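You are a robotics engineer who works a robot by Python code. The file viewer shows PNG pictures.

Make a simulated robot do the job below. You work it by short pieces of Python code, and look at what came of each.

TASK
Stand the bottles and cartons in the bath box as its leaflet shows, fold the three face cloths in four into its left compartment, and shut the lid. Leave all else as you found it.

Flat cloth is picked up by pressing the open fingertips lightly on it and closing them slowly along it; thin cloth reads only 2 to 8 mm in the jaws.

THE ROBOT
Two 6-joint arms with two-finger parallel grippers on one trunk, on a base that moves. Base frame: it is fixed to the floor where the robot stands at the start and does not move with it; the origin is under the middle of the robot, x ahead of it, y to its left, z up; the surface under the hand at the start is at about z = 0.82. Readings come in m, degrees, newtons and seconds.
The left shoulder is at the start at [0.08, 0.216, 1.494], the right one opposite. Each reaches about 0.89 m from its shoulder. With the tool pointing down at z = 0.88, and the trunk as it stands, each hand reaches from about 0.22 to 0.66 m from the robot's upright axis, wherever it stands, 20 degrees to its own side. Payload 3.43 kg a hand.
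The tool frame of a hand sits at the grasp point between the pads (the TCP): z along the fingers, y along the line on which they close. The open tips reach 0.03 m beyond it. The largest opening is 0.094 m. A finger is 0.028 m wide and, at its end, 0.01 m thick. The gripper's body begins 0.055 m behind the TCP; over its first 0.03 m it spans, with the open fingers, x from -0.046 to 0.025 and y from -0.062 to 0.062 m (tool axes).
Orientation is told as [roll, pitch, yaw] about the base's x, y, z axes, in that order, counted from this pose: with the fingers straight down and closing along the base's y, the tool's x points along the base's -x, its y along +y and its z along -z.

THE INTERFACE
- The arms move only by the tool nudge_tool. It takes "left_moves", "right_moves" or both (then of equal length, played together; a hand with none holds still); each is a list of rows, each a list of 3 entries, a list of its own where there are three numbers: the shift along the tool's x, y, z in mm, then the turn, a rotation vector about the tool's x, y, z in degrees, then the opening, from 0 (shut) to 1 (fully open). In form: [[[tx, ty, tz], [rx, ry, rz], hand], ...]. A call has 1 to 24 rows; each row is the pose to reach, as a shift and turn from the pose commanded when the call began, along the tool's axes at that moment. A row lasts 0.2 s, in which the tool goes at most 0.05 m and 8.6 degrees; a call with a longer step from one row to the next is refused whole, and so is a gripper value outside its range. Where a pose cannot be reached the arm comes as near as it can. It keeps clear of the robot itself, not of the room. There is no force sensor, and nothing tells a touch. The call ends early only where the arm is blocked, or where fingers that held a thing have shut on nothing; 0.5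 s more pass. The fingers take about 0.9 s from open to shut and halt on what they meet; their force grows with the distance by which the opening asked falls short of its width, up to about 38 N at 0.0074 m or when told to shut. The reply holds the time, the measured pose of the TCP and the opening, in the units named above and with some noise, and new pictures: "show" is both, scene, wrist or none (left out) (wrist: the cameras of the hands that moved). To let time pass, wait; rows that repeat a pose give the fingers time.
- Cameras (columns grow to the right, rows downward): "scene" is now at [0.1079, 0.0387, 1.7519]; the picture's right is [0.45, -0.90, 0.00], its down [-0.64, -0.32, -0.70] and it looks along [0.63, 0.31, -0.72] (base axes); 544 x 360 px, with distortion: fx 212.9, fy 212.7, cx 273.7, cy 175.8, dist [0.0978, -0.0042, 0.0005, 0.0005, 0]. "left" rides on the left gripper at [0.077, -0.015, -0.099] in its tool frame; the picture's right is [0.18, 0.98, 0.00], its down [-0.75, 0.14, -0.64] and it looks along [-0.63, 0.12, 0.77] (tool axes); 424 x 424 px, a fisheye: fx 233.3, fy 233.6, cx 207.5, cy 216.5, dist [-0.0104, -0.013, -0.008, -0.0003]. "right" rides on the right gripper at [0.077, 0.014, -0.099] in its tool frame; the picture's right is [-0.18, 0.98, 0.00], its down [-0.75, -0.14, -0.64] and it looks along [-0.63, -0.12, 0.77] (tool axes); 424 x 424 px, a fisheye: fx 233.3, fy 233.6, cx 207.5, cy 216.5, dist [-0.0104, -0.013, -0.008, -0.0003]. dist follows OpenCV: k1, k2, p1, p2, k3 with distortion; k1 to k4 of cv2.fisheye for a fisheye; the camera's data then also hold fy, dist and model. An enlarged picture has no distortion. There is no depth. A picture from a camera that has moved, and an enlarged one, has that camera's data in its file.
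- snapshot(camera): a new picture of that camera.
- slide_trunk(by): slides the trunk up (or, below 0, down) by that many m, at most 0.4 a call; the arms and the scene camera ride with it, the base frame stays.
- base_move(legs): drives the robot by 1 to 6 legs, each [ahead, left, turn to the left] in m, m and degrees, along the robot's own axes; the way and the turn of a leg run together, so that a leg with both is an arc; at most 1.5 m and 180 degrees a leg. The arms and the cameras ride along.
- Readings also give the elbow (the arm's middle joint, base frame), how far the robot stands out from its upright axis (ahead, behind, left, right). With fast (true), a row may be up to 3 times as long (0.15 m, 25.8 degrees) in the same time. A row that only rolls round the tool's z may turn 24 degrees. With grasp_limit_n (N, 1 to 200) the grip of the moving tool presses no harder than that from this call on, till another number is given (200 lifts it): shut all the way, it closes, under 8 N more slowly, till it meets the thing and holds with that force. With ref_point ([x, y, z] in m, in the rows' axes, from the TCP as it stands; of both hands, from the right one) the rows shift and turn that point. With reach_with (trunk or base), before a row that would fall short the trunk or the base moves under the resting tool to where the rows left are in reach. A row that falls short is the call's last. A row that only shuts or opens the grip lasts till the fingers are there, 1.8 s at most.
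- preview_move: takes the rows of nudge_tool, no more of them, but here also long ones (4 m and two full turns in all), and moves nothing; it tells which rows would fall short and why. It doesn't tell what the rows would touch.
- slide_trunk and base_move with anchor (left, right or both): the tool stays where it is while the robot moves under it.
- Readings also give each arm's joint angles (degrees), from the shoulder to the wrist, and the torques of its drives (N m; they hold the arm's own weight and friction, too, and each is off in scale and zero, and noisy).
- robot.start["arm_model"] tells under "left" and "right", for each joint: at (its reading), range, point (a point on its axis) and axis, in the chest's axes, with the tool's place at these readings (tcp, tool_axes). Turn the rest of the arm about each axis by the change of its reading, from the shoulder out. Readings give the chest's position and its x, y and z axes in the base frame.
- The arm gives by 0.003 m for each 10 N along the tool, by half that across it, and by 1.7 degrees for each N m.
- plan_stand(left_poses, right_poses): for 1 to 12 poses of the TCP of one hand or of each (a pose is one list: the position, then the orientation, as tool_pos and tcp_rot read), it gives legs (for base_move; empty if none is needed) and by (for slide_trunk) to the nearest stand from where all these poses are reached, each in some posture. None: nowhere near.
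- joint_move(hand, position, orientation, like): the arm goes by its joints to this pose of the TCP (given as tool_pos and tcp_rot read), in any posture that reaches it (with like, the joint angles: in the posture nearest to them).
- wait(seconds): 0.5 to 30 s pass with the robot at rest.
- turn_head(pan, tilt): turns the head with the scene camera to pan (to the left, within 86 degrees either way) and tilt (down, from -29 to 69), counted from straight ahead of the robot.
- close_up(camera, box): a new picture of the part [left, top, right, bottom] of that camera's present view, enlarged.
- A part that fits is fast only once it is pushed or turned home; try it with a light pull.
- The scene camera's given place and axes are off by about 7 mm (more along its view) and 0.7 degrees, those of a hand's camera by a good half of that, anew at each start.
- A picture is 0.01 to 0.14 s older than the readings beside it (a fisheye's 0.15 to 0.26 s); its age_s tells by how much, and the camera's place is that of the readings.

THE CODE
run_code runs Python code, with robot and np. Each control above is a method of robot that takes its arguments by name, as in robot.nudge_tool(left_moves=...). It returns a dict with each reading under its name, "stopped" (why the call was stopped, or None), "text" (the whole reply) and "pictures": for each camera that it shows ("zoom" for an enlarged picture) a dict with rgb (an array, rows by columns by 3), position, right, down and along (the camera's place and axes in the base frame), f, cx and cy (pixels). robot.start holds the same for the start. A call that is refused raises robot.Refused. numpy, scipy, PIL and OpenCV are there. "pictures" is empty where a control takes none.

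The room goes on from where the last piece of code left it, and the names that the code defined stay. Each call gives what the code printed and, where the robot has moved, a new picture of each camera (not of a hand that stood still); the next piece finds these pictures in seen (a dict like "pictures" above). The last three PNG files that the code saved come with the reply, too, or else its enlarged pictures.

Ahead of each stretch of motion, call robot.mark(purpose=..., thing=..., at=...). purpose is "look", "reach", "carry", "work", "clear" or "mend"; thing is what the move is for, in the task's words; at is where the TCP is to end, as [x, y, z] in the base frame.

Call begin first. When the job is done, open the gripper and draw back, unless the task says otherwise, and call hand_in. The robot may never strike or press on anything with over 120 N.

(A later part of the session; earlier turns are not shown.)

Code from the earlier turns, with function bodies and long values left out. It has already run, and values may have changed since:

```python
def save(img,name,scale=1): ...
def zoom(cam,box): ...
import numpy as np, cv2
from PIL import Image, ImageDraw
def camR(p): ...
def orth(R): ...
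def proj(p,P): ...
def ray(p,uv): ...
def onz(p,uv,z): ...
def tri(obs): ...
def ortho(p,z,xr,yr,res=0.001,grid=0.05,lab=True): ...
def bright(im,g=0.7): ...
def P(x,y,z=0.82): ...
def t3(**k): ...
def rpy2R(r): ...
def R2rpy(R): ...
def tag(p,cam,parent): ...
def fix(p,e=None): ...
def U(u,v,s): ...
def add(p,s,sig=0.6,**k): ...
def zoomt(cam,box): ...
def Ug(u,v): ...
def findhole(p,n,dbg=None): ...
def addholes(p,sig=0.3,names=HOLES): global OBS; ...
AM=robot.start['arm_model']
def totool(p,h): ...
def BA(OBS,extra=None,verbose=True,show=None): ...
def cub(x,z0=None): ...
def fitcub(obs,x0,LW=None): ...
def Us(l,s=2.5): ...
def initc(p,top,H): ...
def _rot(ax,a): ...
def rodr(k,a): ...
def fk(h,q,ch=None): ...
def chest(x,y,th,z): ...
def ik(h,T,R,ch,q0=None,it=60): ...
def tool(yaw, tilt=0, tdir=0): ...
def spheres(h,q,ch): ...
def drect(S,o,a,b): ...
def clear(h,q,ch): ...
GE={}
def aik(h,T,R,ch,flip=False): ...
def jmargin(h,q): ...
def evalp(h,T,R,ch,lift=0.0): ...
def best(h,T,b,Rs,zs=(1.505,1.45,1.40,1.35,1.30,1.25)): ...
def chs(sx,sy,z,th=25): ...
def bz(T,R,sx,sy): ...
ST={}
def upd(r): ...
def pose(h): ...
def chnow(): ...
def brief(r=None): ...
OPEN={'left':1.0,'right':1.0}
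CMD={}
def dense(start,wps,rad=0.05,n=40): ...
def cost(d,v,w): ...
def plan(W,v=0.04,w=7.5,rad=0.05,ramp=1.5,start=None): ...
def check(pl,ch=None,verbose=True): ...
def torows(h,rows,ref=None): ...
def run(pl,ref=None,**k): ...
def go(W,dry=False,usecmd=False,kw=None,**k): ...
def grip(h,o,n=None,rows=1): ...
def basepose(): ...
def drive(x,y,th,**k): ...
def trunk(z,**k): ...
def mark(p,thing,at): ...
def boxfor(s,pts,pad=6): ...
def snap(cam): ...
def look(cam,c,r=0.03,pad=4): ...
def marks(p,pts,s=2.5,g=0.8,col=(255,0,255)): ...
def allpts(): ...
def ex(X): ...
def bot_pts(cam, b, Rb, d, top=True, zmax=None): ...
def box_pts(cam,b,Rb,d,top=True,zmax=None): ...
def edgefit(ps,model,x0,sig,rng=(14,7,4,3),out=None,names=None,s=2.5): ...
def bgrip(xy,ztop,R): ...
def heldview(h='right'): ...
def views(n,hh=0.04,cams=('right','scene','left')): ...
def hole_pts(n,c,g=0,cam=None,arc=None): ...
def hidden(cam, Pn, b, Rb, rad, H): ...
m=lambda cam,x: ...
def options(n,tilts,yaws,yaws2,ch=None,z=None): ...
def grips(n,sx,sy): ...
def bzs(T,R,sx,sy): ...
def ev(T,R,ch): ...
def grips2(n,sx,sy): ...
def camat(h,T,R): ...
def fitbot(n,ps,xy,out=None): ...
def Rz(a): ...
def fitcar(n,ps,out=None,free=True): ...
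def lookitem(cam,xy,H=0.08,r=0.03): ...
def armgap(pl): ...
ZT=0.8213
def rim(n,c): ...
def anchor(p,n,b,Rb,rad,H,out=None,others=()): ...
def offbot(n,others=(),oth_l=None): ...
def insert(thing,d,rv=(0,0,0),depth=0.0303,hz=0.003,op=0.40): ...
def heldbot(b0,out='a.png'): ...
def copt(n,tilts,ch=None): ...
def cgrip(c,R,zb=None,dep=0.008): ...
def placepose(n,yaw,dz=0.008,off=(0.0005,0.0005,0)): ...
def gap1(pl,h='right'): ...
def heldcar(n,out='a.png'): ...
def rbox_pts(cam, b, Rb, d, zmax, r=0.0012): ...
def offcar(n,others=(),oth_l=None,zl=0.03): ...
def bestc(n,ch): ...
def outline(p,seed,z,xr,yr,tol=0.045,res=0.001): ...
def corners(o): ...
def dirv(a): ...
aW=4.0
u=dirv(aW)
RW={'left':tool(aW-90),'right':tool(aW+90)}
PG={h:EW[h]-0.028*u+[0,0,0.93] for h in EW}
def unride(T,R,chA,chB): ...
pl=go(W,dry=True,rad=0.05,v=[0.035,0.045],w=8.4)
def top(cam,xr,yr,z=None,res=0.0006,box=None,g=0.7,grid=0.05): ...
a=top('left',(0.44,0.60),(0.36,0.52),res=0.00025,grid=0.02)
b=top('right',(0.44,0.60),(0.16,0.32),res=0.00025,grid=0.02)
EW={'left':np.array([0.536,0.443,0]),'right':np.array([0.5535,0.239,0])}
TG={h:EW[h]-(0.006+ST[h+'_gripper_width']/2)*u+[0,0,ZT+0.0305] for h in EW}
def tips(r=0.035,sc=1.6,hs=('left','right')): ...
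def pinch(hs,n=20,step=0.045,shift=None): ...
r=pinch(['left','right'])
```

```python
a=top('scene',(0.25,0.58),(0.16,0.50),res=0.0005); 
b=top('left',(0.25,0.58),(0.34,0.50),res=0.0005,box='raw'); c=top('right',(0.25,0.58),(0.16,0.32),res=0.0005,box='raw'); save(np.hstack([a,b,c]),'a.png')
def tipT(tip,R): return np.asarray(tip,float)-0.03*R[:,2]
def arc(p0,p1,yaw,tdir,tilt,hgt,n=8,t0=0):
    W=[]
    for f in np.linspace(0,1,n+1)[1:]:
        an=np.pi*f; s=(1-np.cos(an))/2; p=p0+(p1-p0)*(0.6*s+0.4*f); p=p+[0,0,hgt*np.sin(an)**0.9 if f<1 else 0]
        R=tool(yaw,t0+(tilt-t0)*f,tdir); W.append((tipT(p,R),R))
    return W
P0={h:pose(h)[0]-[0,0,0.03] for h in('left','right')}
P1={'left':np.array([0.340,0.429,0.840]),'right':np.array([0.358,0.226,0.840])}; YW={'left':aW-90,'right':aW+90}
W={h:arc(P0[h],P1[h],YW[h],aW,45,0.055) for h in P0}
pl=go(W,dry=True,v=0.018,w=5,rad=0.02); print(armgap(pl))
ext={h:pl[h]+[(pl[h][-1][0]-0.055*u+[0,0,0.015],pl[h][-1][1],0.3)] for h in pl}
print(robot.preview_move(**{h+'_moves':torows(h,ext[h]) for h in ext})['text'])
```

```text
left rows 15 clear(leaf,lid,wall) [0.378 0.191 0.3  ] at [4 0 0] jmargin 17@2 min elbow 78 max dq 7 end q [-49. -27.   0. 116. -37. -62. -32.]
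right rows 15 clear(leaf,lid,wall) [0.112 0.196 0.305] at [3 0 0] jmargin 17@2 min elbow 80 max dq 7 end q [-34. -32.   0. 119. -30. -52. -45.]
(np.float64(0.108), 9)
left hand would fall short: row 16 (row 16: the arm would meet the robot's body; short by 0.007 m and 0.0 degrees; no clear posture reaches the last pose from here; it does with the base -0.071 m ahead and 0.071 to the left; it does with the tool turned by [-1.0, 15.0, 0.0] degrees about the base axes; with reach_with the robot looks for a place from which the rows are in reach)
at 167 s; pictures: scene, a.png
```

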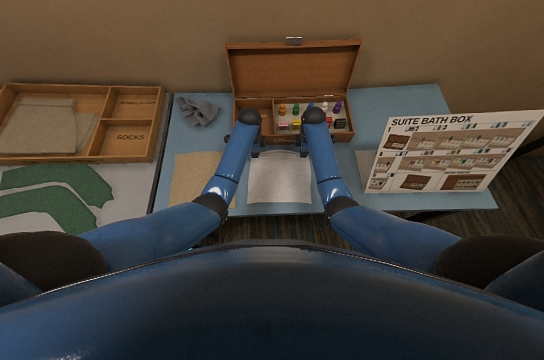

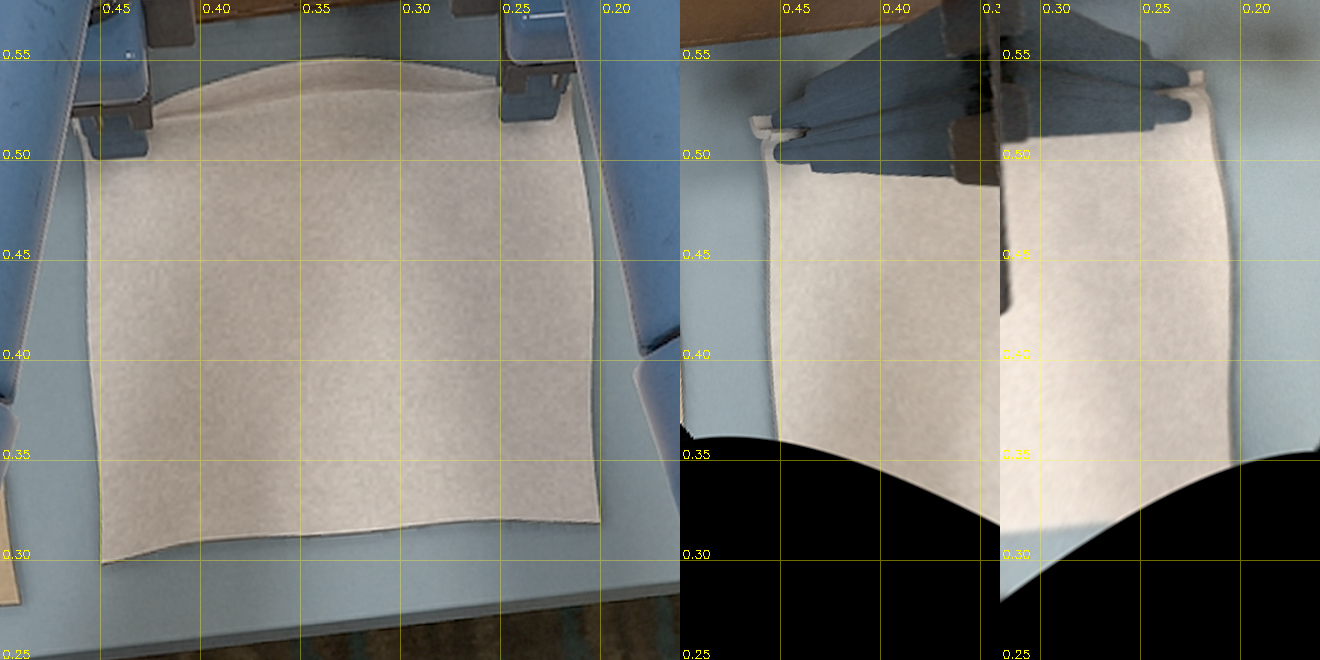

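```python
P1={'left':np.array([0.348,0.4288,0.840]),'right':np.array([0.3625,0.2252,0.840])}
W={h:arc(P0[h],P1[h],YW[h],aW,45,0.055) for h in P0}
mark('work','white face cloth',W['right'][-1][0])
r=go(W,usecmd=True,v=0.018,w=5,rad=0.02); brief(r)
save(tips(0.06),'a.png'); save(top('scene',(0.25,0.58),(0.16,0.50),res=0.0005),'b.png')
```

```text
left rows 15 clear(leaf,lid,wall) [0.378 0.191 0.299] at [4 0 0] jmargin 17@2 min elbow 78 max dq 7 end q [-47. -26.   0. 116. -36. -61. -33.]
right rows 15 clear(leaf,lid,wall) [0.112 0.196 0.305] at [3 0 0] jmargin 17@2 min elbow 80 max dq 7 end q [-33. -32.   0. 119. -29. -51. -46.]
t 170.8 stopped: None | chest [-0.0231, 0.3292, 1.3847] base [-0.0269, 0.3292, 3.9]
  left [0.3264, 0.4267, 0.8606] [44.9, 0.0, -86.1] w 0.0042 q [-47.4, -25.8, 0.0, 115.9, -36.2, -61.5, -33.3] tq [-0.02, 1.52, 0.16, 7.83, -0.57, 0.37, 0.0]
  right [0.3415, 0.2238, 0.8604] [-45.0, 0.0, 94.1] w 0.0042 q [-32.8, -31.7, 0.0, 119.1, -29.3, -51.2, -46.2] tq [0.29, 0.82, 0.64, 8.49, -0.34, 0.7, 0.06]
at 171 s; pictures: scene, right, left, a.png, b.png
```

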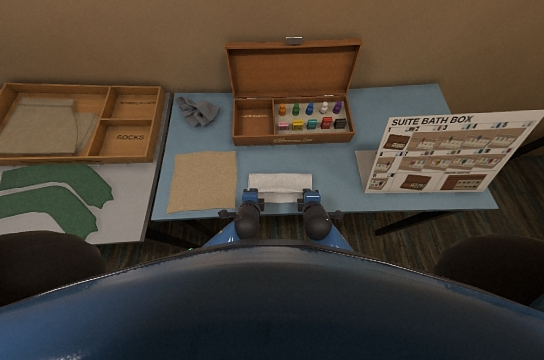

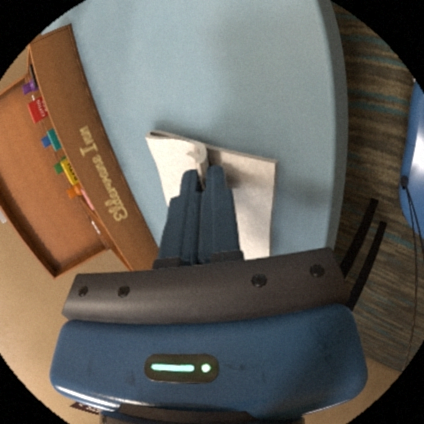

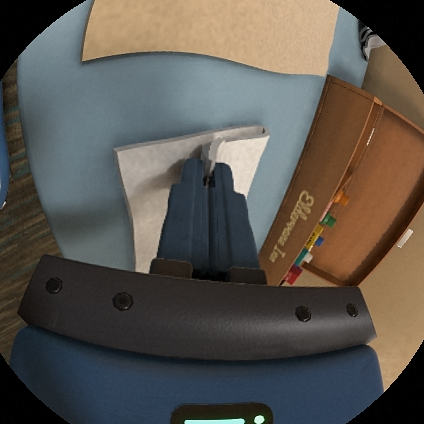

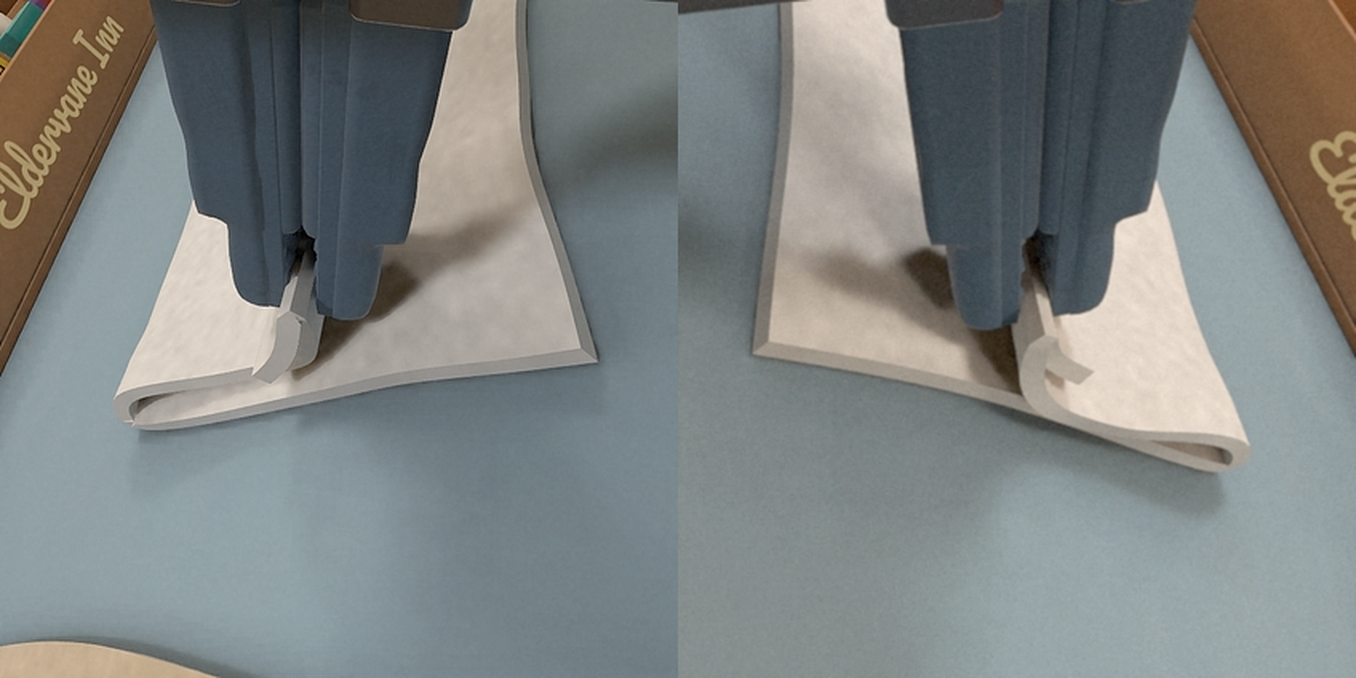

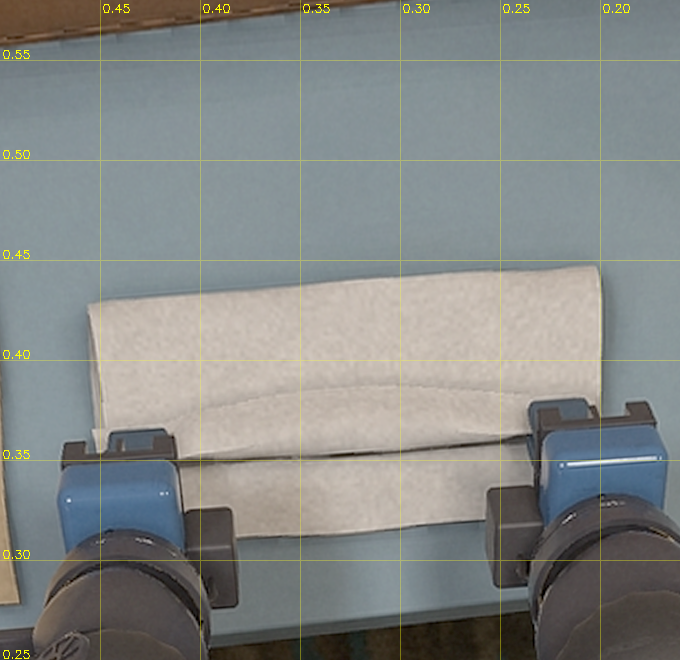

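```python
def upfinger(R):
    y=R[:,1]; return y*np.sign(y[2])
hs=('left','right'); op=0.30
W={h:[(CMD[h][0]+upfinger(CMD[h][1])*0.011,CMD[h][1],op)] for h in hs}
pl={h:[(CMD[h][0]+upfinger(CMD[h][1])*0.011*f,CMD[h][1],op) for f in(0.3,0.8,1)] for h in hs}
mark('clear','white face cloth',W['right'][0][0])
r=run(pl,ref=dict(CMD)); brief(r)
save(tips(0.06),'a.png'); save(top('scene',(0.25,0.58),(0.16,0.50),res=0.0005),'b.png')
```

```text
t 171.9 stopped: None | chest [-0.0233, 0.3293, 1.3847] base [-0.0269, 0.3292, 3.9]
  left [0.3347, 0.427, 0.868] [44.9, 0.0, -86.1] w 0.0283 q [-45.7, -24.9, 0.0, 116.7, -34.8, -61.9, -35.9] tq [-0.78, 1.14, 0.35, 7.36, -0.69, 0.49, 0.01]
  right [0.3492, 0.2245, 0.8689] [-45.0, 0.0, 94.1] w 0.0283 q [-31.4, -30.8, 0.0, 120.2, -27.6, -52.2, -49.0] tq [0.72, 1.46, 0.55, 8.9, -0.32, 0.8, -0.04]
at 172 s; pictures: scene, right, left, a.png, b.png
```

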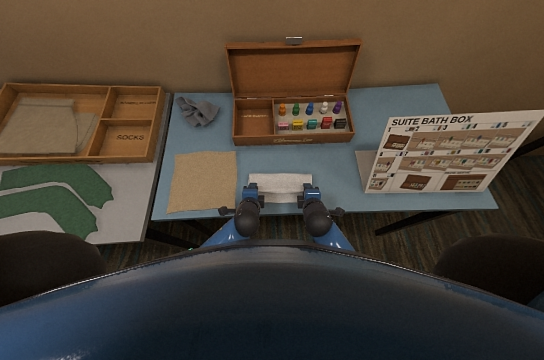

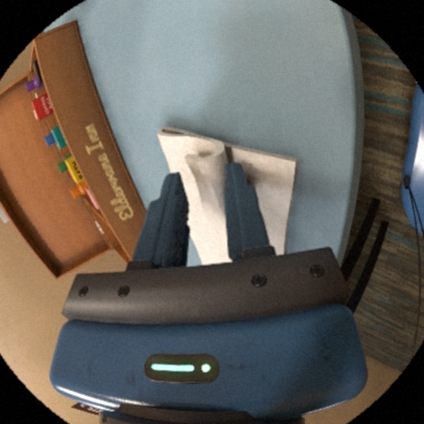

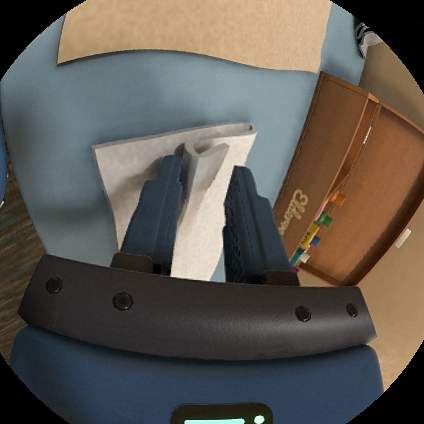

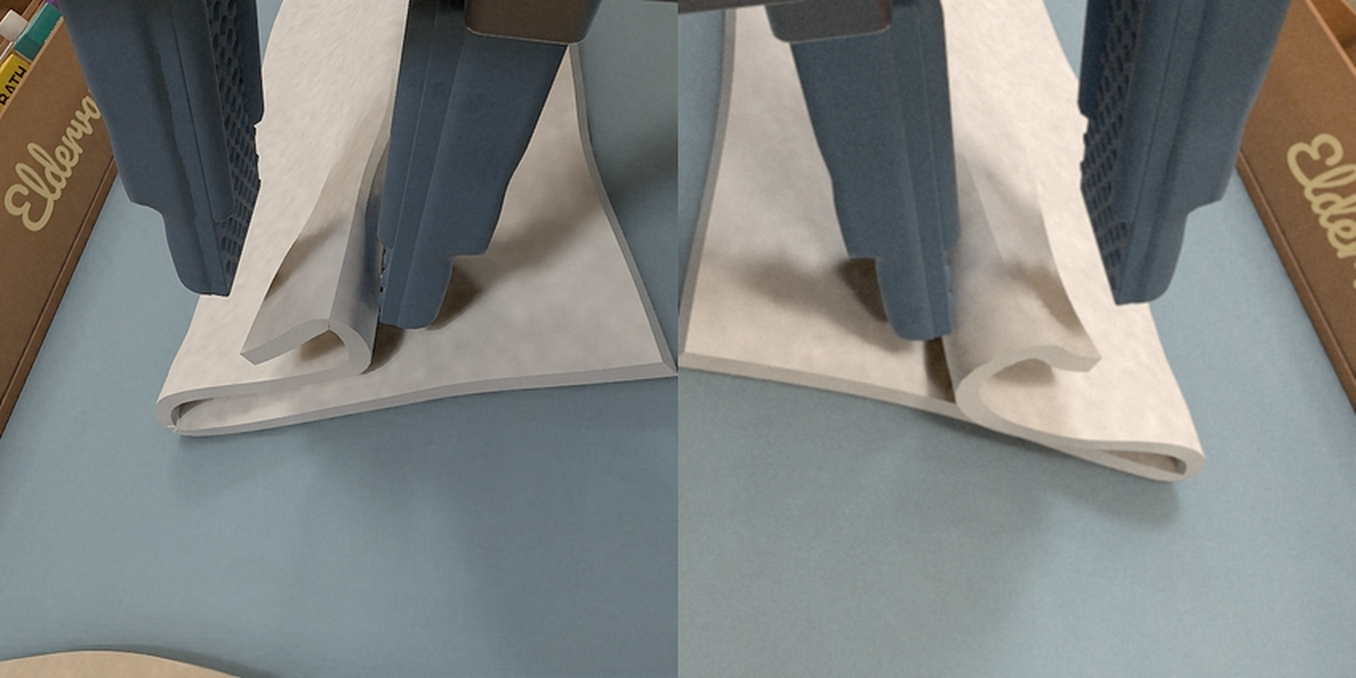

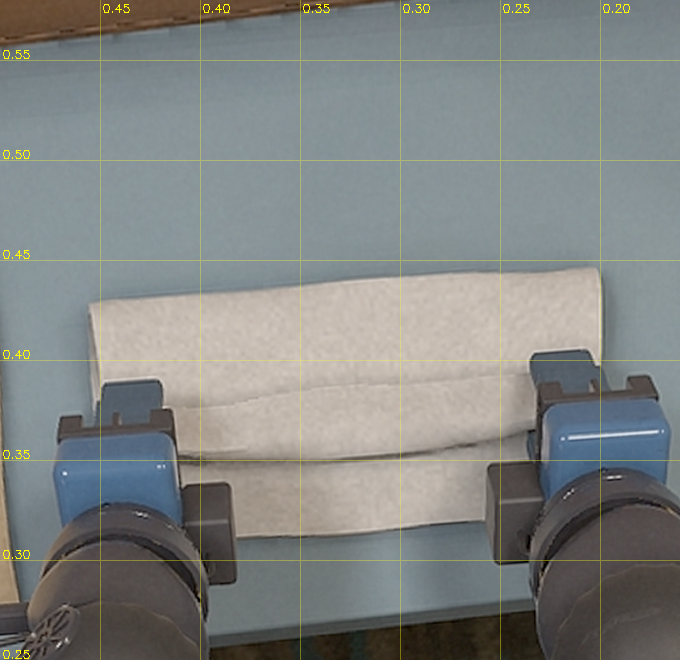

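```python
def side(cam,p0,d,sr,zr=(0.815,0.87),res=0.00015,p=None):
    p0=np.array([p0[0],p0[1],0.]); d=np.array([d[0],d[1],0.]); d/=np.linalg.norm(d)
    if p is None: p=look(cam,[p0+s*d+[0,0,z] for s in sr for z in zr],0.003)
    ss=np.arange(sr[0],sr[1],res); zs=np.arange(zr[1],zr[0],-res); W_=p0+ss[None,:,None]*d+zs[:,None,None]*np.array([0,0,1.])
    uv=proj(fix(p),W_).astype(np.float32); im=bright(cv2.remap(np.ascontiguousarray(p['rgb']),uv[...,0],uv[...,1],cv2.INTER_CUBIC),.75); ov=im.copy()
    for z in np.arange(np.ceil(zr[0]/.01),zr[1]/.01)*.01: r_=int((zr[1]-z)/res); cv2.line(ov,(0,r_),(im.shape[1],r_),(255,255,0),1); cv2.putText(im,'%.2f'%z,(2,r_-2),0,.45,(255,0,0),1)
    for s in np.arange(np.ceil(sr[0]/.01),sr[1]/.01)*.01: c_=int((s-sr[0])/res); cv2.line(ov,(c_,0),(c_,im.shape[0]),(255,255,0),1); cv2.putText(im,'%.2f'%s,(c_+2,12),0,.4,(255,0,0),1)
    return cv2.addWeighted(ov,.25,im,.75,0)
a=side('left',(0,0.4515),(1,0),(0.29,0.46)); b=side('right',(0,0.2015),(1,0),(0.29,0.46)); save(np.vstack([a,b]),'a.png')
```

```text
at 172 s; pictures: a.png
```

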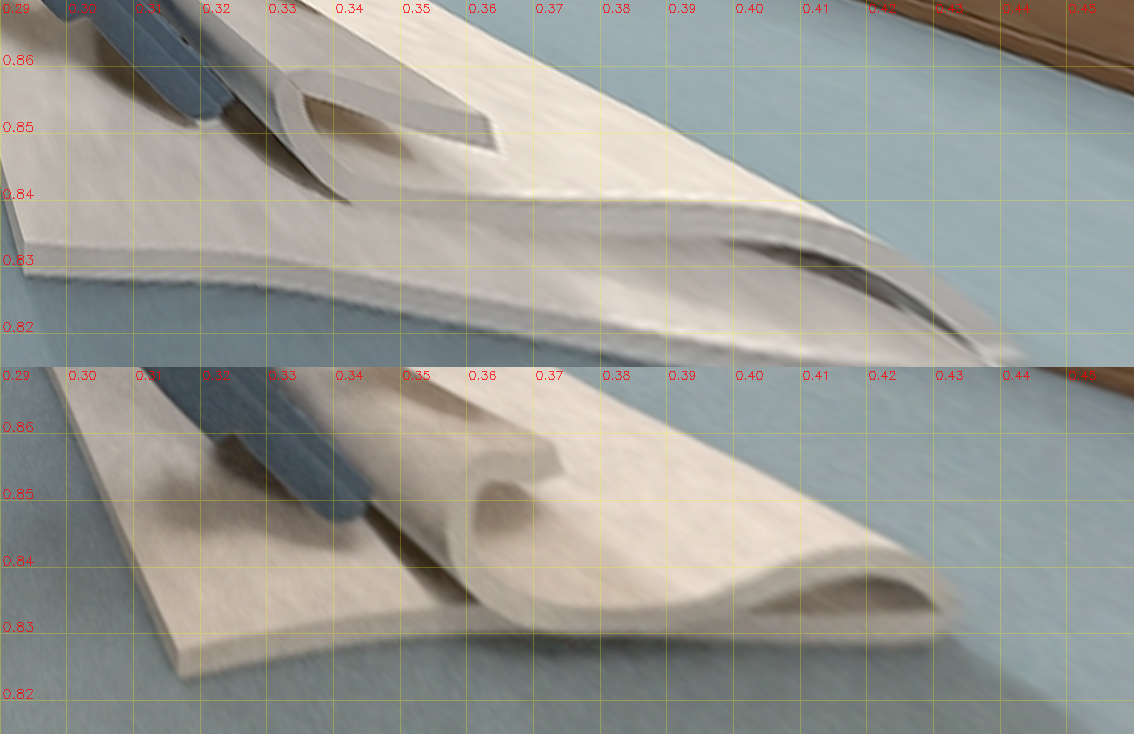

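```python
def farT(tip,R,w): 
    y=R[:,1]*np.sign(R[:,1]@u); return np.asarray(tip,float)-0.03*R[:,2]-y*w/2
XE={'left':np.array([0.386,0.426,0]),'right':np.array([0.402,0.234,0])}; op=0.56; w=op*0.094
W={}
for h in hs:
    R1=tool(YW[h],18,aW); R2=tool(YW[h],-5,aW); R3=tool(YW[h],0,aW); e=XE[h]
    W[h]=[(farT(e+[0,0,0.862],R1,0.045),R1,0.48),(farT(e+0.002*u+[0,0,0.852],R2,w),R2,op),(farT(e+[0,0,0.8345],R2,w),R2,op),(farT(e-0.04*u+[0,0,0.8325],R2,w),R2,op),(farT(e-0.075*u+[0,0,0.8335],R3,w),R3,op),(farT(e-0.088*u+[0,0,0.86],tool(YW[h],6,aW),w),tool(YW[h],6,aW),op)]
pl=go(W,dry=True,v=[0.02,0.02,0.01,0.012,0.012,0.02],w=7,rad=0.004); print(armgap(pl))
print(robot.preview_move(**{h+'_moves':torows(h,pl[h]) for h in pl})['text'])
```

```text
left rows 19 clear(leaf,lid,wall) [0.374 0.335 0.437] at [8 8 8] jmargin 4@8 min elbow 104 max dq 8 end q [ -37.  -17.    0.  125.   -4. -103.  -54.]
right rows 19 clear(leaf,lid,wall) [0.136 0.341 0.442] at [9 8 8] jmargin 3@8 min elbow 107 max dq 9 end q [ -25.  -21.    0.  128.   -3. -102.  -66.]
(np.float64(0.097), 8)
every row is in reach
at 172 s; pictures: scene
```

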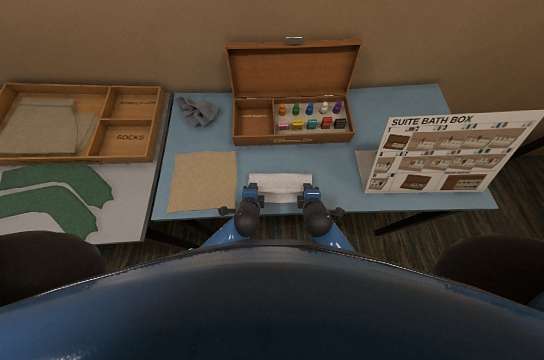

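```python
for h in hs: OPEN[h]=0.42
pl=plan(W,v=[0.02,0.02,0.01,0.012,0.012,0.02],w=7,rad=0.004)
mark('work','white face cloth',W['right'][-1][0])
r=run(pl); brief(r)
save(tips(0.08),'a.png'); save(top('scene',(0.25,0.58),(0.16,0.50),res=0.0005),'b.png')
```

```text
t 176.2 stopped: None | chest [-0.0229, 0.3293, 1.3847] base [-0.0269, 0.3292, 3.9]
  left [0.2682, 0.4182, 0.8868] [6.1, -0.1, -86.0] w 0.0532 q [-37.0, -16.9, 0.0, 125.0, -3.7, -103.1, -54.0] tq [-0.05, 4.09, 0.05, 7.04, -0.04, -0.06, -0.01]
  right [0.285, 0.2257, 0.887] [-6.1, 0.1, 93.8] w 0.0532 q [-24.7, -21.1, 0.0, 128.1, -2.7, -101.6, -65.8] tq [0.53, 2.91, 0.37, 7.81, 0.05, 0.17, -0.03]
at 176 s; pictures: scene, right, left, a.png, b.png
```

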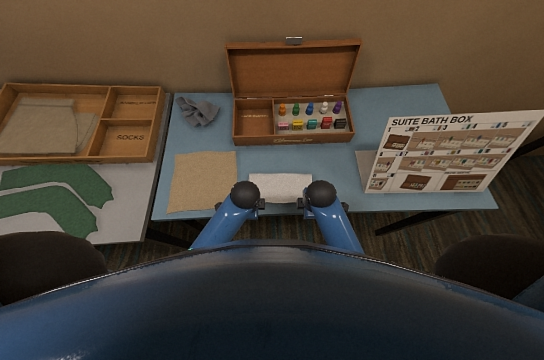

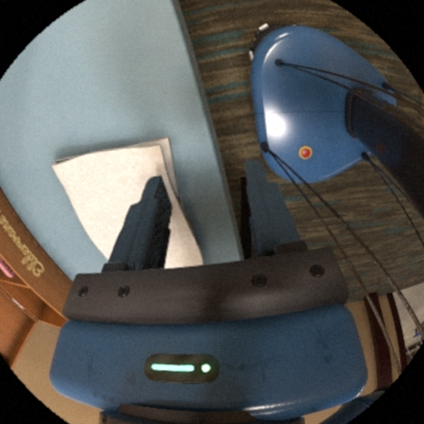

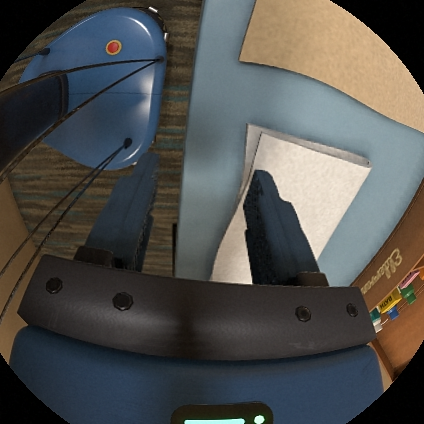

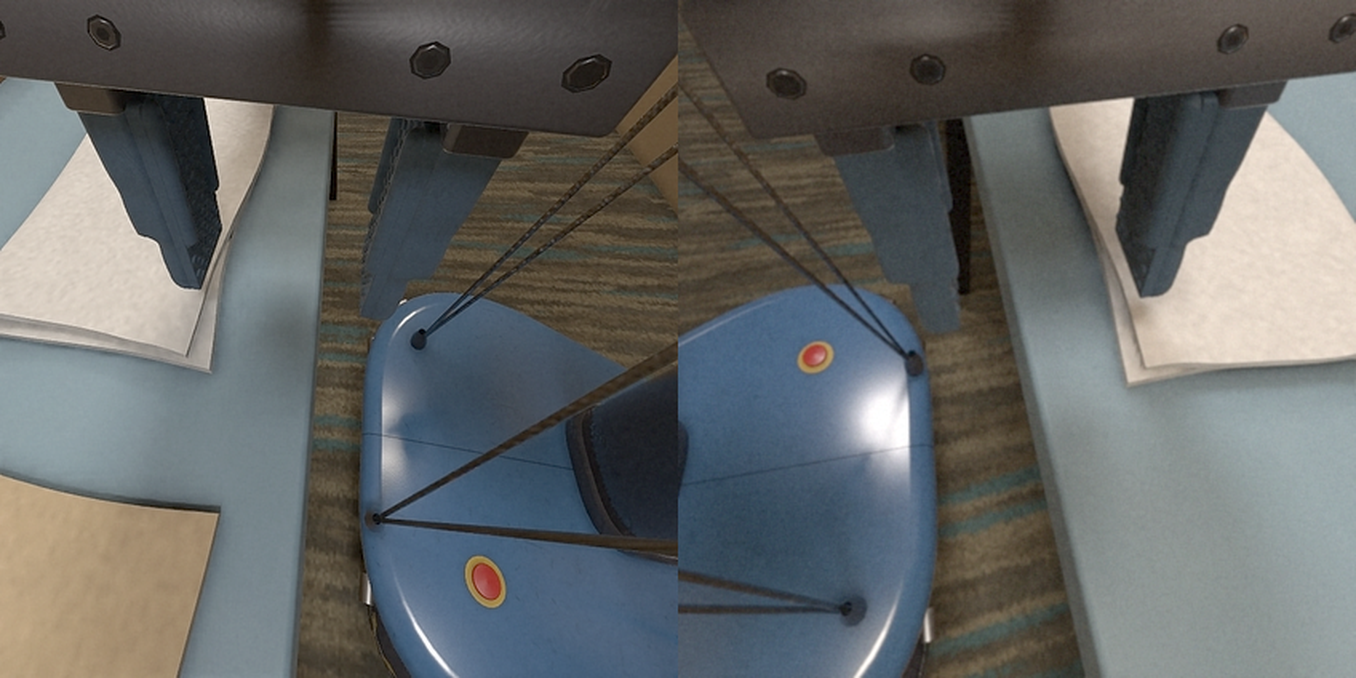

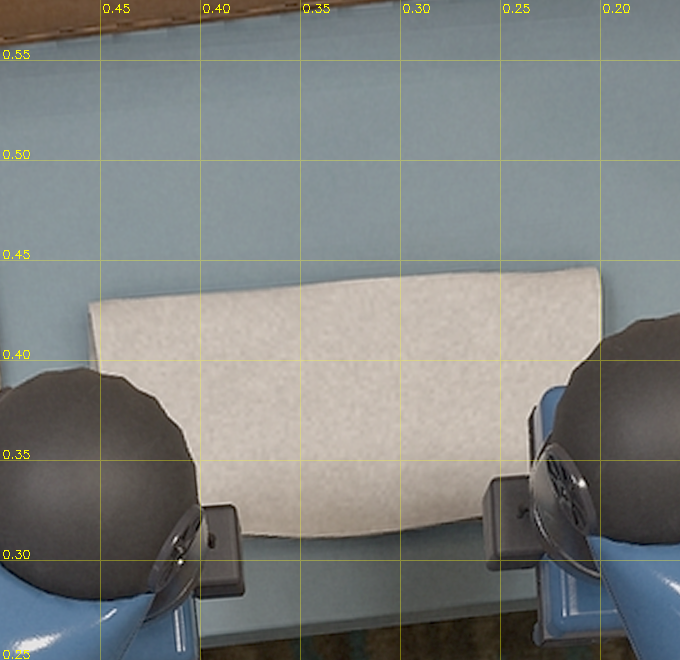

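```python
import glob, inspect
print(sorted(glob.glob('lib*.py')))
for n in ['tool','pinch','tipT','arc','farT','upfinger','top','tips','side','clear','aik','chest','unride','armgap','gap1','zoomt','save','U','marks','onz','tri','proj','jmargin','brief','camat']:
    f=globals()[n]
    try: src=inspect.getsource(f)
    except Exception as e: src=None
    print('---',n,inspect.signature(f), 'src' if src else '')
s=snap('scene'); save(s['rgb'],'a.png',2.5)
```

```text
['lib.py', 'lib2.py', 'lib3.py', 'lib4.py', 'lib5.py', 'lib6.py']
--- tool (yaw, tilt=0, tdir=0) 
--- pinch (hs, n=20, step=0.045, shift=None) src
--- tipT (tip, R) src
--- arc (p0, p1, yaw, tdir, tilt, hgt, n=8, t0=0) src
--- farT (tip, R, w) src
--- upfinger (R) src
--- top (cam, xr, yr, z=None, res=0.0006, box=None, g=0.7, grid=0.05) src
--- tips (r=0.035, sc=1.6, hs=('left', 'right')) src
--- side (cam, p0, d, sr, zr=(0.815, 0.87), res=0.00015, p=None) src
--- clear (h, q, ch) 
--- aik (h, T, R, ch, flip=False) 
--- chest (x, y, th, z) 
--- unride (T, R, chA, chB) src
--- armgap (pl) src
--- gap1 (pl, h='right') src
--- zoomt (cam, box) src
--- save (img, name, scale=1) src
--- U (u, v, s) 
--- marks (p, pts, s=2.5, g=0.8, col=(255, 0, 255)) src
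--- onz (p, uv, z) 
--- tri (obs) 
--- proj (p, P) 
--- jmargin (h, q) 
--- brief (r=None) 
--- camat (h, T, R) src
at 176 s; pictures: a.png
```

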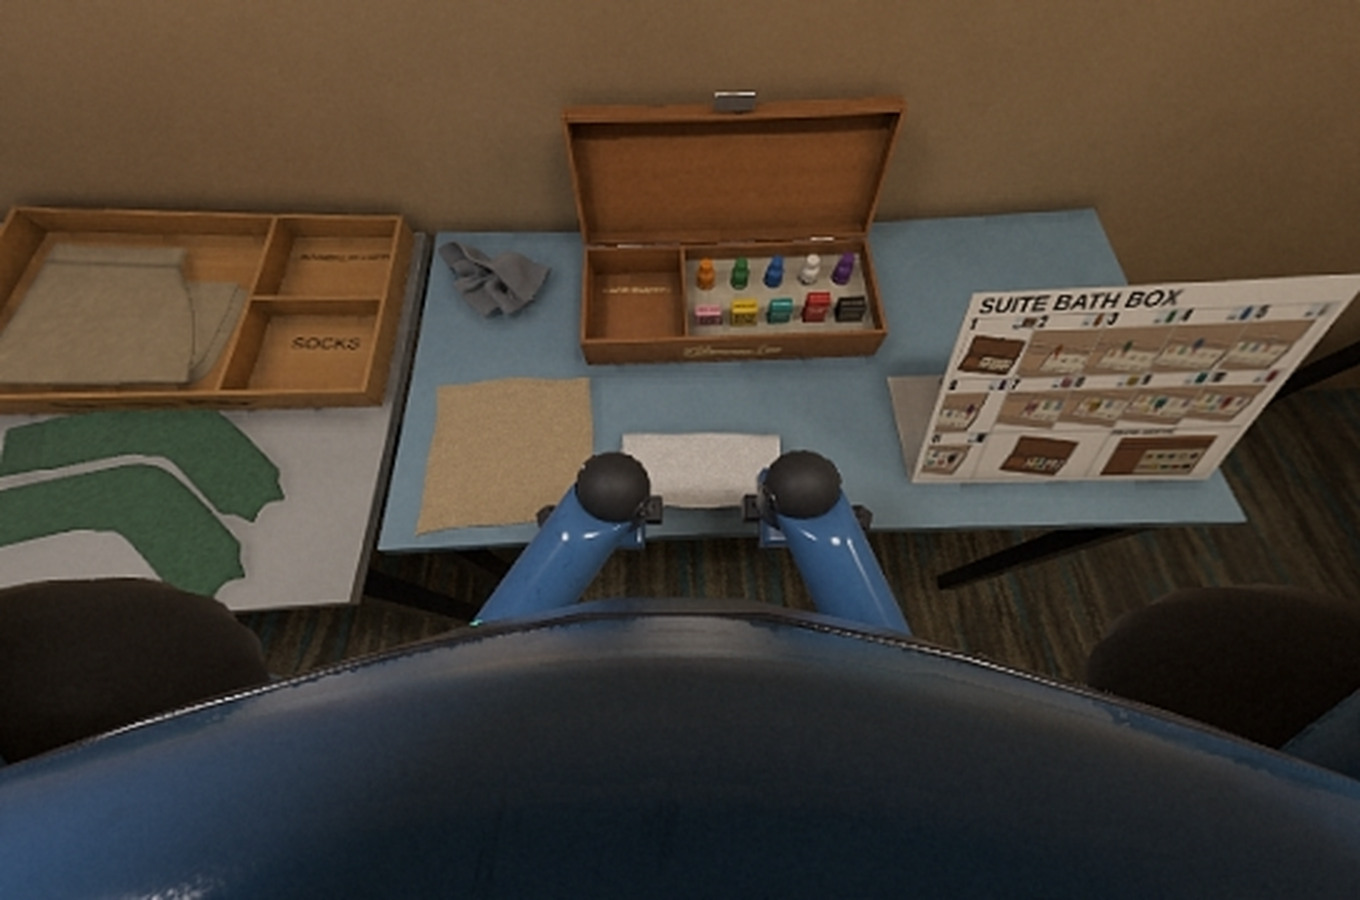

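```python
import re
brief()
a=top('left',(0.26,0.48),(0.16,0.50),z=0.830,res=0.0005,box='raw'); b=top('right',(0.26,0.48),(0.16,0.50),z=0.830,res=0.0005,box='raw')
save(np.hstack([a,b]),'a.png')
save(top('scene',(0.2,0.85),(0.12,0.9),z=0.826,res=0.0007),'b.png')
p=zoomt('scene',[365,160,500,200]); save(bright(p['rgb'],.8),'c.png',2.5)
```

```text
t 176.2 stopped: None | chest [-0.0229, 0.3293, 1.3847] base [-0.0269, 0.3292, 3.9]
  left [0.2682, 0.4182, 0.8868] [6.1, -0.1, -86.0] w 0.0532 q [-37.0, -16.9, 0.0, 125.0, -3.7, -103.1, -54.0] tq [-0.05, 4.09, 0.05, 7.04, -0.04, -0.06, -0.01]
  right [0.285, 0.2257, 0.887] [-6.1, 0.1, 93.8] w 0.0532 q [-24.7, -21.1, 0.0, 128.1, -2.7, -101.6, -65.8] tq [0.53, 2.91, 0.37, 7.81, 0.05, 0.17, -0.03]
at 176 s; pictures: a.png, b.png, c.png
```

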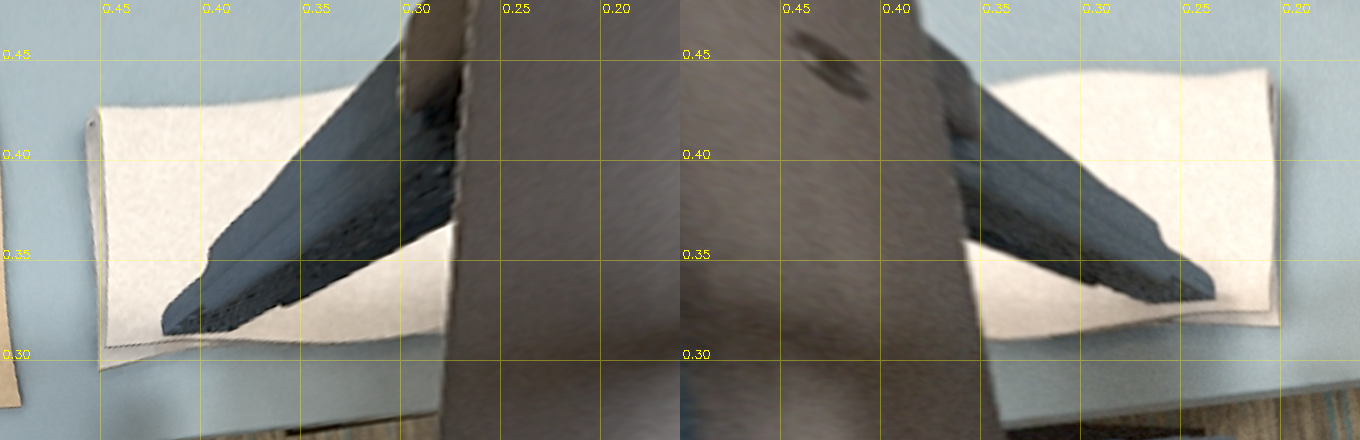

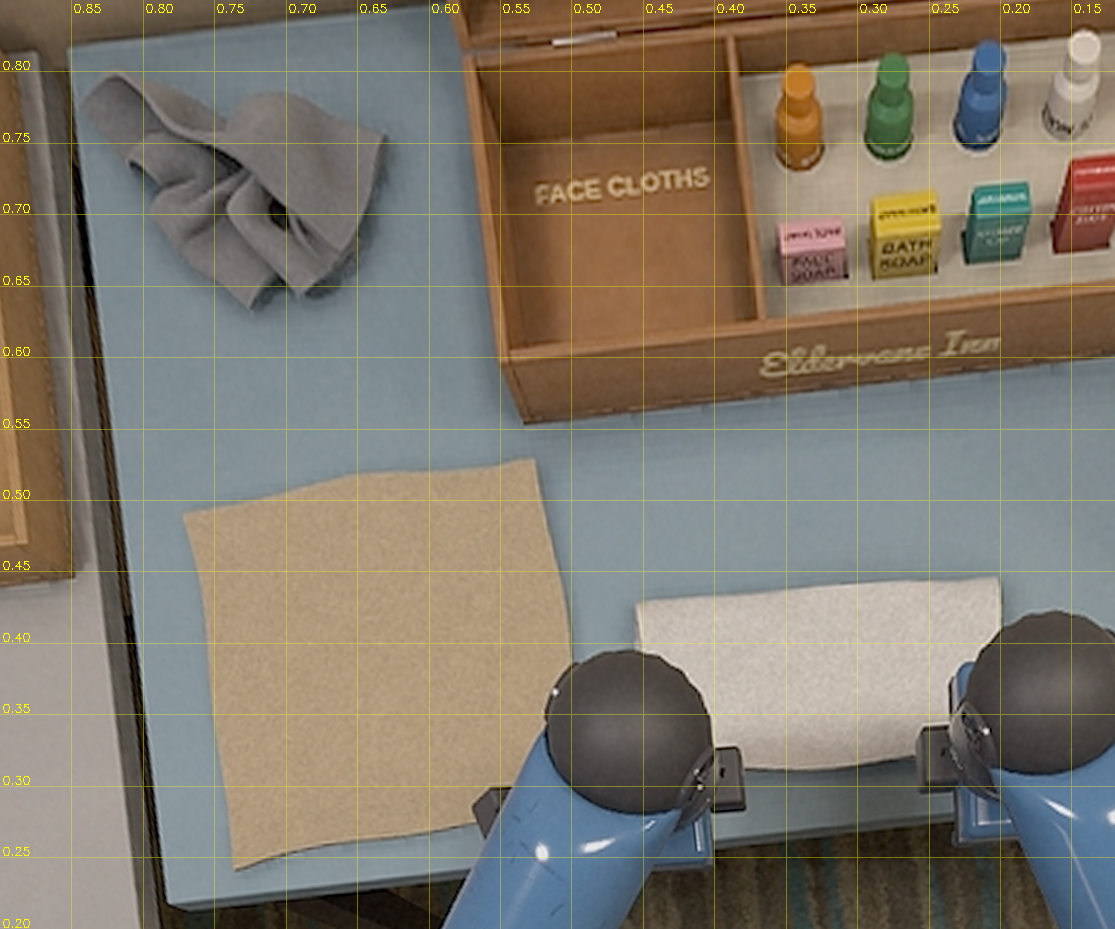

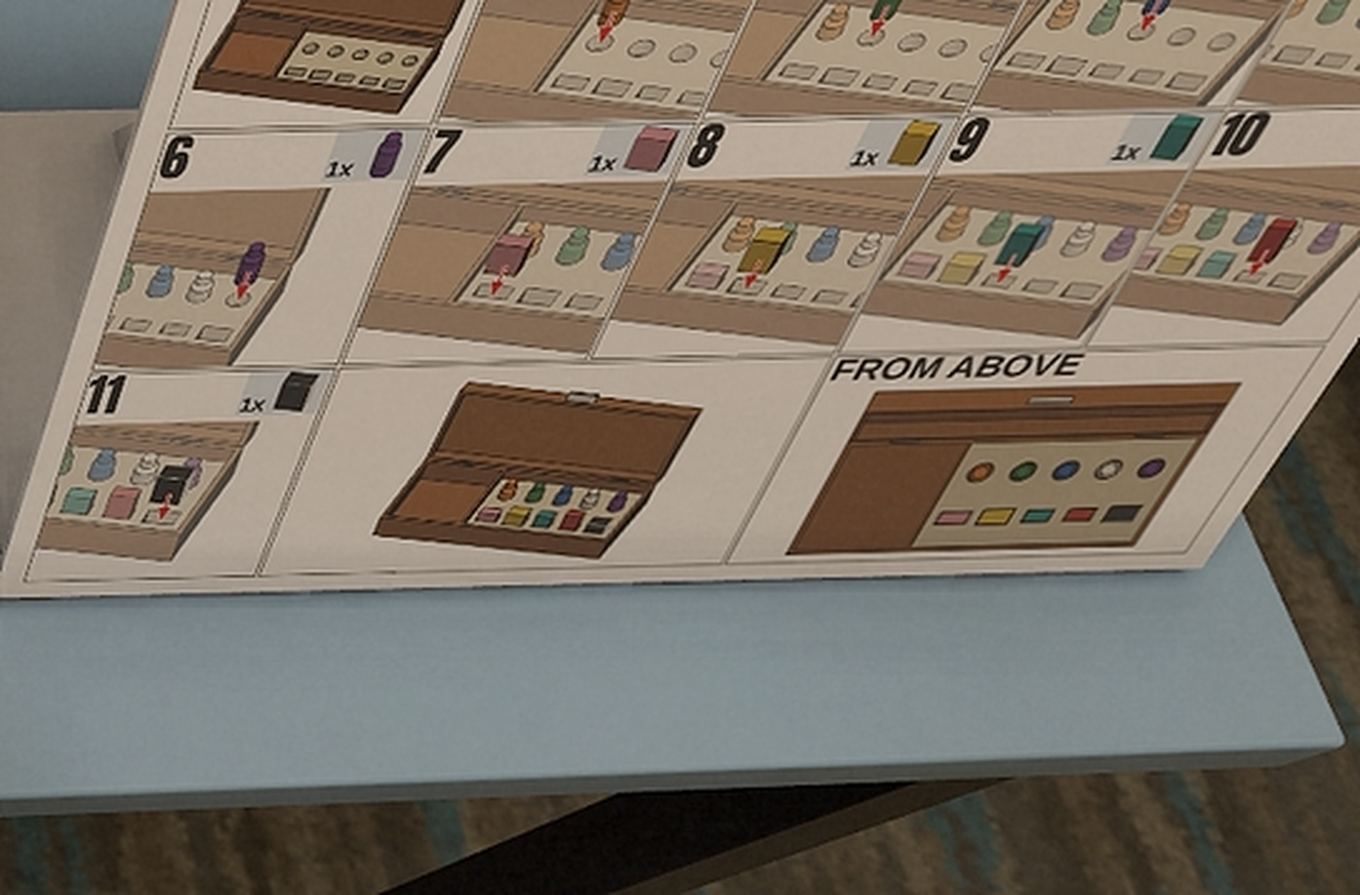

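```python
print(GE['left']['S'],GE['left']['L1'],GE['left']['L2'],GE['left']['d'],AM['left']['range'])
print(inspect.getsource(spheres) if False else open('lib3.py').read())
print(ST['text'] if 'text' in ST else ST.keys())
for bx in(-0.023,0.03,0.06,0.09,0.12):
  for z in(1.385,1.32,1.25):
    ch=chest(bx,0.329,3.9,z); o=[]
    for T,R in [((0.375,0.327,0.855),tool(3)),((0.50,0.44,0.97),tool(-83.3)),((0.695,0.46,0.876),tool(-83.3)),((0.72,0.463,0.91),tool(-83.3))]:
        q=aik('left',np.array(T),R,ch); o.append(None if q is None else (round(jmargin('left',q)),round(q[3])))
    print(bx,z,o)
```

```text
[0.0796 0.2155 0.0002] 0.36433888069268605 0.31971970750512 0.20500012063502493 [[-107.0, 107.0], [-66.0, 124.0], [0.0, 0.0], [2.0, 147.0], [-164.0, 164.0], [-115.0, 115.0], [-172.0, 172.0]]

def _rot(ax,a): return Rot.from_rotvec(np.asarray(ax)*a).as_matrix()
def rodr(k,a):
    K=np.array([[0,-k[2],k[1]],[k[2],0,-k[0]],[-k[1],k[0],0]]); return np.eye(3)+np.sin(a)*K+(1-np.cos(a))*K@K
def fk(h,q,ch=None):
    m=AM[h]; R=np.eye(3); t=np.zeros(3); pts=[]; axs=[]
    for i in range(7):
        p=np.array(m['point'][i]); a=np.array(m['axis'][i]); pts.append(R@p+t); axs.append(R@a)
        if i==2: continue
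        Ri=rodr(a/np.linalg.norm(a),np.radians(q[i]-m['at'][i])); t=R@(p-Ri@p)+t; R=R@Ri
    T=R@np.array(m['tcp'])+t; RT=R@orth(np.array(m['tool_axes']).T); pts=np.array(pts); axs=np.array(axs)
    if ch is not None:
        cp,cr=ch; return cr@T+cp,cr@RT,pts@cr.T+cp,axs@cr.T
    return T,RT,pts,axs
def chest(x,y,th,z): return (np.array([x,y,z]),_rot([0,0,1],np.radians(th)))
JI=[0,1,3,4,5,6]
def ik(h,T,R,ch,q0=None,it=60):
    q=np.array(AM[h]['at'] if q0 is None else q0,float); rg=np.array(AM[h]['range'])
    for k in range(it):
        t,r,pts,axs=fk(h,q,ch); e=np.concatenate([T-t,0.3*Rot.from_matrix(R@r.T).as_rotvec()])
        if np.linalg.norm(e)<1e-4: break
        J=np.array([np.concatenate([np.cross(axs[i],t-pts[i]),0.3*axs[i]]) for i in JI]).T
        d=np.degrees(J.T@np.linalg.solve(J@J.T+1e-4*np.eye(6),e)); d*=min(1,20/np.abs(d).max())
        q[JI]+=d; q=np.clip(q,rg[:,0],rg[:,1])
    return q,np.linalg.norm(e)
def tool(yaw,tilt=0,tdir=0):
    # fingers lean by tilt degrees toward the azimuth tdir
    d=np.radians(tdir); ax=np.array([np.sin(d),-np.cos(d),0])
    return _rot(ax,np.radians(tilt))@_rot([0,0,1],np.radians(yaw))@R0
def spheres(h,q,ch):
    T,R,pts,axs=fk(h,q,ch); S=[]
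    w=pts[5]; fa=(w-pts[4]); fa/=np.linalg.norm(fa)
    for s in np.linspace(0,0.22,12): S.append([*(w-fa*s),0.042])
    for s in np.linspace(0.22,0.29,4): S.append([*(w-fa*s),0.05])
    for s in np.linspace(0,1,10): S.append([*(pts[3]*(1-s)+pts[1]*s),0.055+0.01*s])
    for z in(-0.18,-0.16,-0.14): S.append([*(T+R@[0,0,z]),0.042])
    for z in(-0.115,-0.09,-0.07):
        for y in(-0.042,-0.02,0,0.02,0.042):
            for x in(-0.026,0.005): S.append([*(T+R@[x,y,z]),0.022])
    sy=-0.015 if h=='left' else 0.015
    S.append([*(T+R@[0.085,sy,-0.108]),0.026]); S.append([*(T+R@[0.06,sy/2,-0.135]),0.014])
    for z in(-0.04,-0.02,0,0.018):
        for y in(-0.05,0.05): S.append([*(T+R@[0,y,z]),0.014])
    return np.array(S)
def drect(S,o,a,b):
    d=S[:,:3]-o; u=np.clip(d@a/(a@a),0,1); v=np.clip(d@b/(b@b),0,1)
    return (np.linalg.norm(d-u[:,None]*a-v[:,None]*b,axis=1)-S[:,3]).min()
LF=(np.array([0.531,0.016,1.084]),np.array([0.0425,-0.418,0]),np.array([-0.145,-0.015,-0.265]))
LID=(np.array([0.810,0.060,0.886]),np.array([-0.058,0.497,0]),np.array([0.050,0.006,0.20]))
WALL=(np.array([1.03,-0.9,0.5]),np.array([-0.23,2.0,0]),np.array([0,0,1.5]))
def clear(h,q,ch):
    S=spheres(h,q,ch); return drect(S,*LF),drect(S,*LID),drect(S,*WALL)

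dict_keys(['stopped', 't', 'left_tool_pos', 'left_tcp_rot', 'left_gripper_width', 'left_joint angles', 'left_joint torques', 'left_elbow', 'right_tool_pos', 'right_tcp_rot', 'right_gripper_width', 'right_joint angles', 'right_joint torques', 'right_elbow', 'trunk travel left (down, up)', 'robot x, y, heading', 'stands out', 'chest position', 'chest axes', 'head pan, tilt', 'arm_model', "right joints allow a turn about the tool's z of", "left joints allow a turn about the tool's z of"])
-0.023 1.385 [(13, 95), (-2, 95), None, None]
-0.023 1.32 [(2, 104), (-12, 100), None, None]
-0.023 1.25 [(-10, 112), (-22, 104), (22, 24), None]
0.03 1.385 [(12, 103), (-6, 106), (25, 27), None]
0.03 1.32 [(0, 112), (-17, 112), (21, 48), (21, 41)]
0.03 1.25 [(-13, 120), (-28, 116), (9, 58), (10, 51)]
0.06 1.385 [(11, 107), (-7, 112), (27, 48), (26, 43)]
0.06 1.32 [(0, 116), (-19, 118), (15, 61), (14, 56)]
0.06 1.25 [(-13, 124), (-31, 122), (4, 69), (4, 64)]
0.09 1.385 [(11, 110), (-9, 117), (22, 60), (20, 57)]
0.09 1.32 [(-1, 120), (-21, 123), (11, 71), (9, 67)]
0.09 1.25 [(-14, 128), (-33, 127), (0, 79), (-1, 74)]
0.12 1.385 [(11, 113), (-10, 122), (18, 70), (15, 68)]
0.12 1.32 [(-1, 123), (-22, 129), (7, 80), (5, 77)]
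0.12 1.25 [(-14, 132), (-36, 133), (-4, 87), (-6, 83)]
at 176 s; pictures: none, as the robot has not moved
```

```python
print(ST['stands out'],ST['trunk travel left (down, up)'])
for bx in(0.06,0.08,0.10,0.12):
  for z in(1.385,1.42,1.45,1.48):
    ch=chest(bx,0.335,3.9,z); o=[]
    for T,R in [((0.375,0.327,0.855),tool(3)),((0.375,0.327,1.0),tool(3,10,0)),((0.50,0.44,1.0),tool(-83.3,15,7)),((0.60,0.45,0.96),tool(-83.3,5,7)),((0.695,0.46,0.876),tool(-83.3)),((0.72,0.463,0.91),tool(-83.3))]:
        q=aik('left',np.array(T),R,ch); o.append(None if q is None else (round(jmargin('left',q)),round(q[3])))
    print(bx,z,o)
```

```text
[0.34, 0.41, 0.33, 0.35] [-0.717, 0.123]
0.06 1.385 [(11, 106), (-8, 129), (0, 123), (4, 94), (28, 47), (26, 43)]
0.06 1.42 [(18, 100), (-1, 125), (6, 119), (10, 90), (34, 36), (29, 31)]
0.06 1.45 [(23, 95), (4, 121), (12, 115), (15, 86), None, None]
0.06 1.48 [(29, 88), (10, 117), (17, 111), (20, 81), None, None]
0.08 1.385 [(11, 108), (-9, 131), (-1, 126), (3, 98), (24, 56), (22, 53)]
0.08 1.42 [(18, 102), (-2, 127), (6, 122), (9, 94), (31, 47), (29, 44)]
0.08 1.45 [(23, 97), (4, 123), (11, 119), (14, 90), (34, 36), (32, 34)]
0.08 1.48 [(28, 91), (9, 119), (17, 115), (19, 86), None, None]
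0.1 1.385 [(11, 111), (-9, 133), (-2, 129), (1, 103), (21, 63), (18, 61)]
0.1 1.42 [(18, 105), (-2, 129), (5, 125), (7, 98), (28, 55), (25, 54)]
0.1 1.45 [(23, 99), (3, 125), (11, 122), (12, 94), (34, 47), (31, 46)]
0.1 1.48 [(28, 93), (9, 121), (17, 118), (18, 90), (33, 35), (33, 35)]
0.12 1.385 [(11, 113), (-10, 135), (-2, 132), (0, 107), (18, 69), (15, 68)]
0.12 1.42 [(18, 107), (-3, 131), (5, 128), (6, 102), (25, 63), (22, 61)]
0.12 1.45 [(23, 101), (3, 127), (11, 125), (11, 98), (31, 55), (27, 55)]
0.12 1.48 [(29, 95), (9, 123), (16, 120), (17, 94), (38, 46), (34, 46)]
at 176 s; pictures: none, as the robot has not moved
```

```python
PW=np.array([0.375,0.327,ZT+0.034])
mark('reach','white face cloth',PW)
trunk(1.45); r=drive(0.09,0.335,3.9); brief(r)
save(top('scene',(0.25,0.85),(0.12,0.9),z=0.826,res=0.0007),'b.png')
```

```text
t 178.9 stopped: None | chest [0.0952, 0.3346, 1.4502] base [0.0923, 0.3377, 4.0]
  left [0.3857, 0.4236, 0.9518] [5.9, -0.1, -86.0] w 0.0532 q [-36.8, -16.7, 0.0, 124.9, -3.7, -103.3, -54.1] tq [-0.68, 3.35, 0.68, 6.99, -0.09, 0.01, 0.04]
  right [0.4022, 0.231, 0.9514] [-5.8, 0.1, 93.8] w 0.0532 q [-24.6, -21.0, 0.0, 128.0, -2.6, -101.7, -65.9] tq [0.04, 3.04, 0.43, 7.36, 0.06, 0.26, 0.01]
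at 179 s; pictures: scene, right, left, b.png
```

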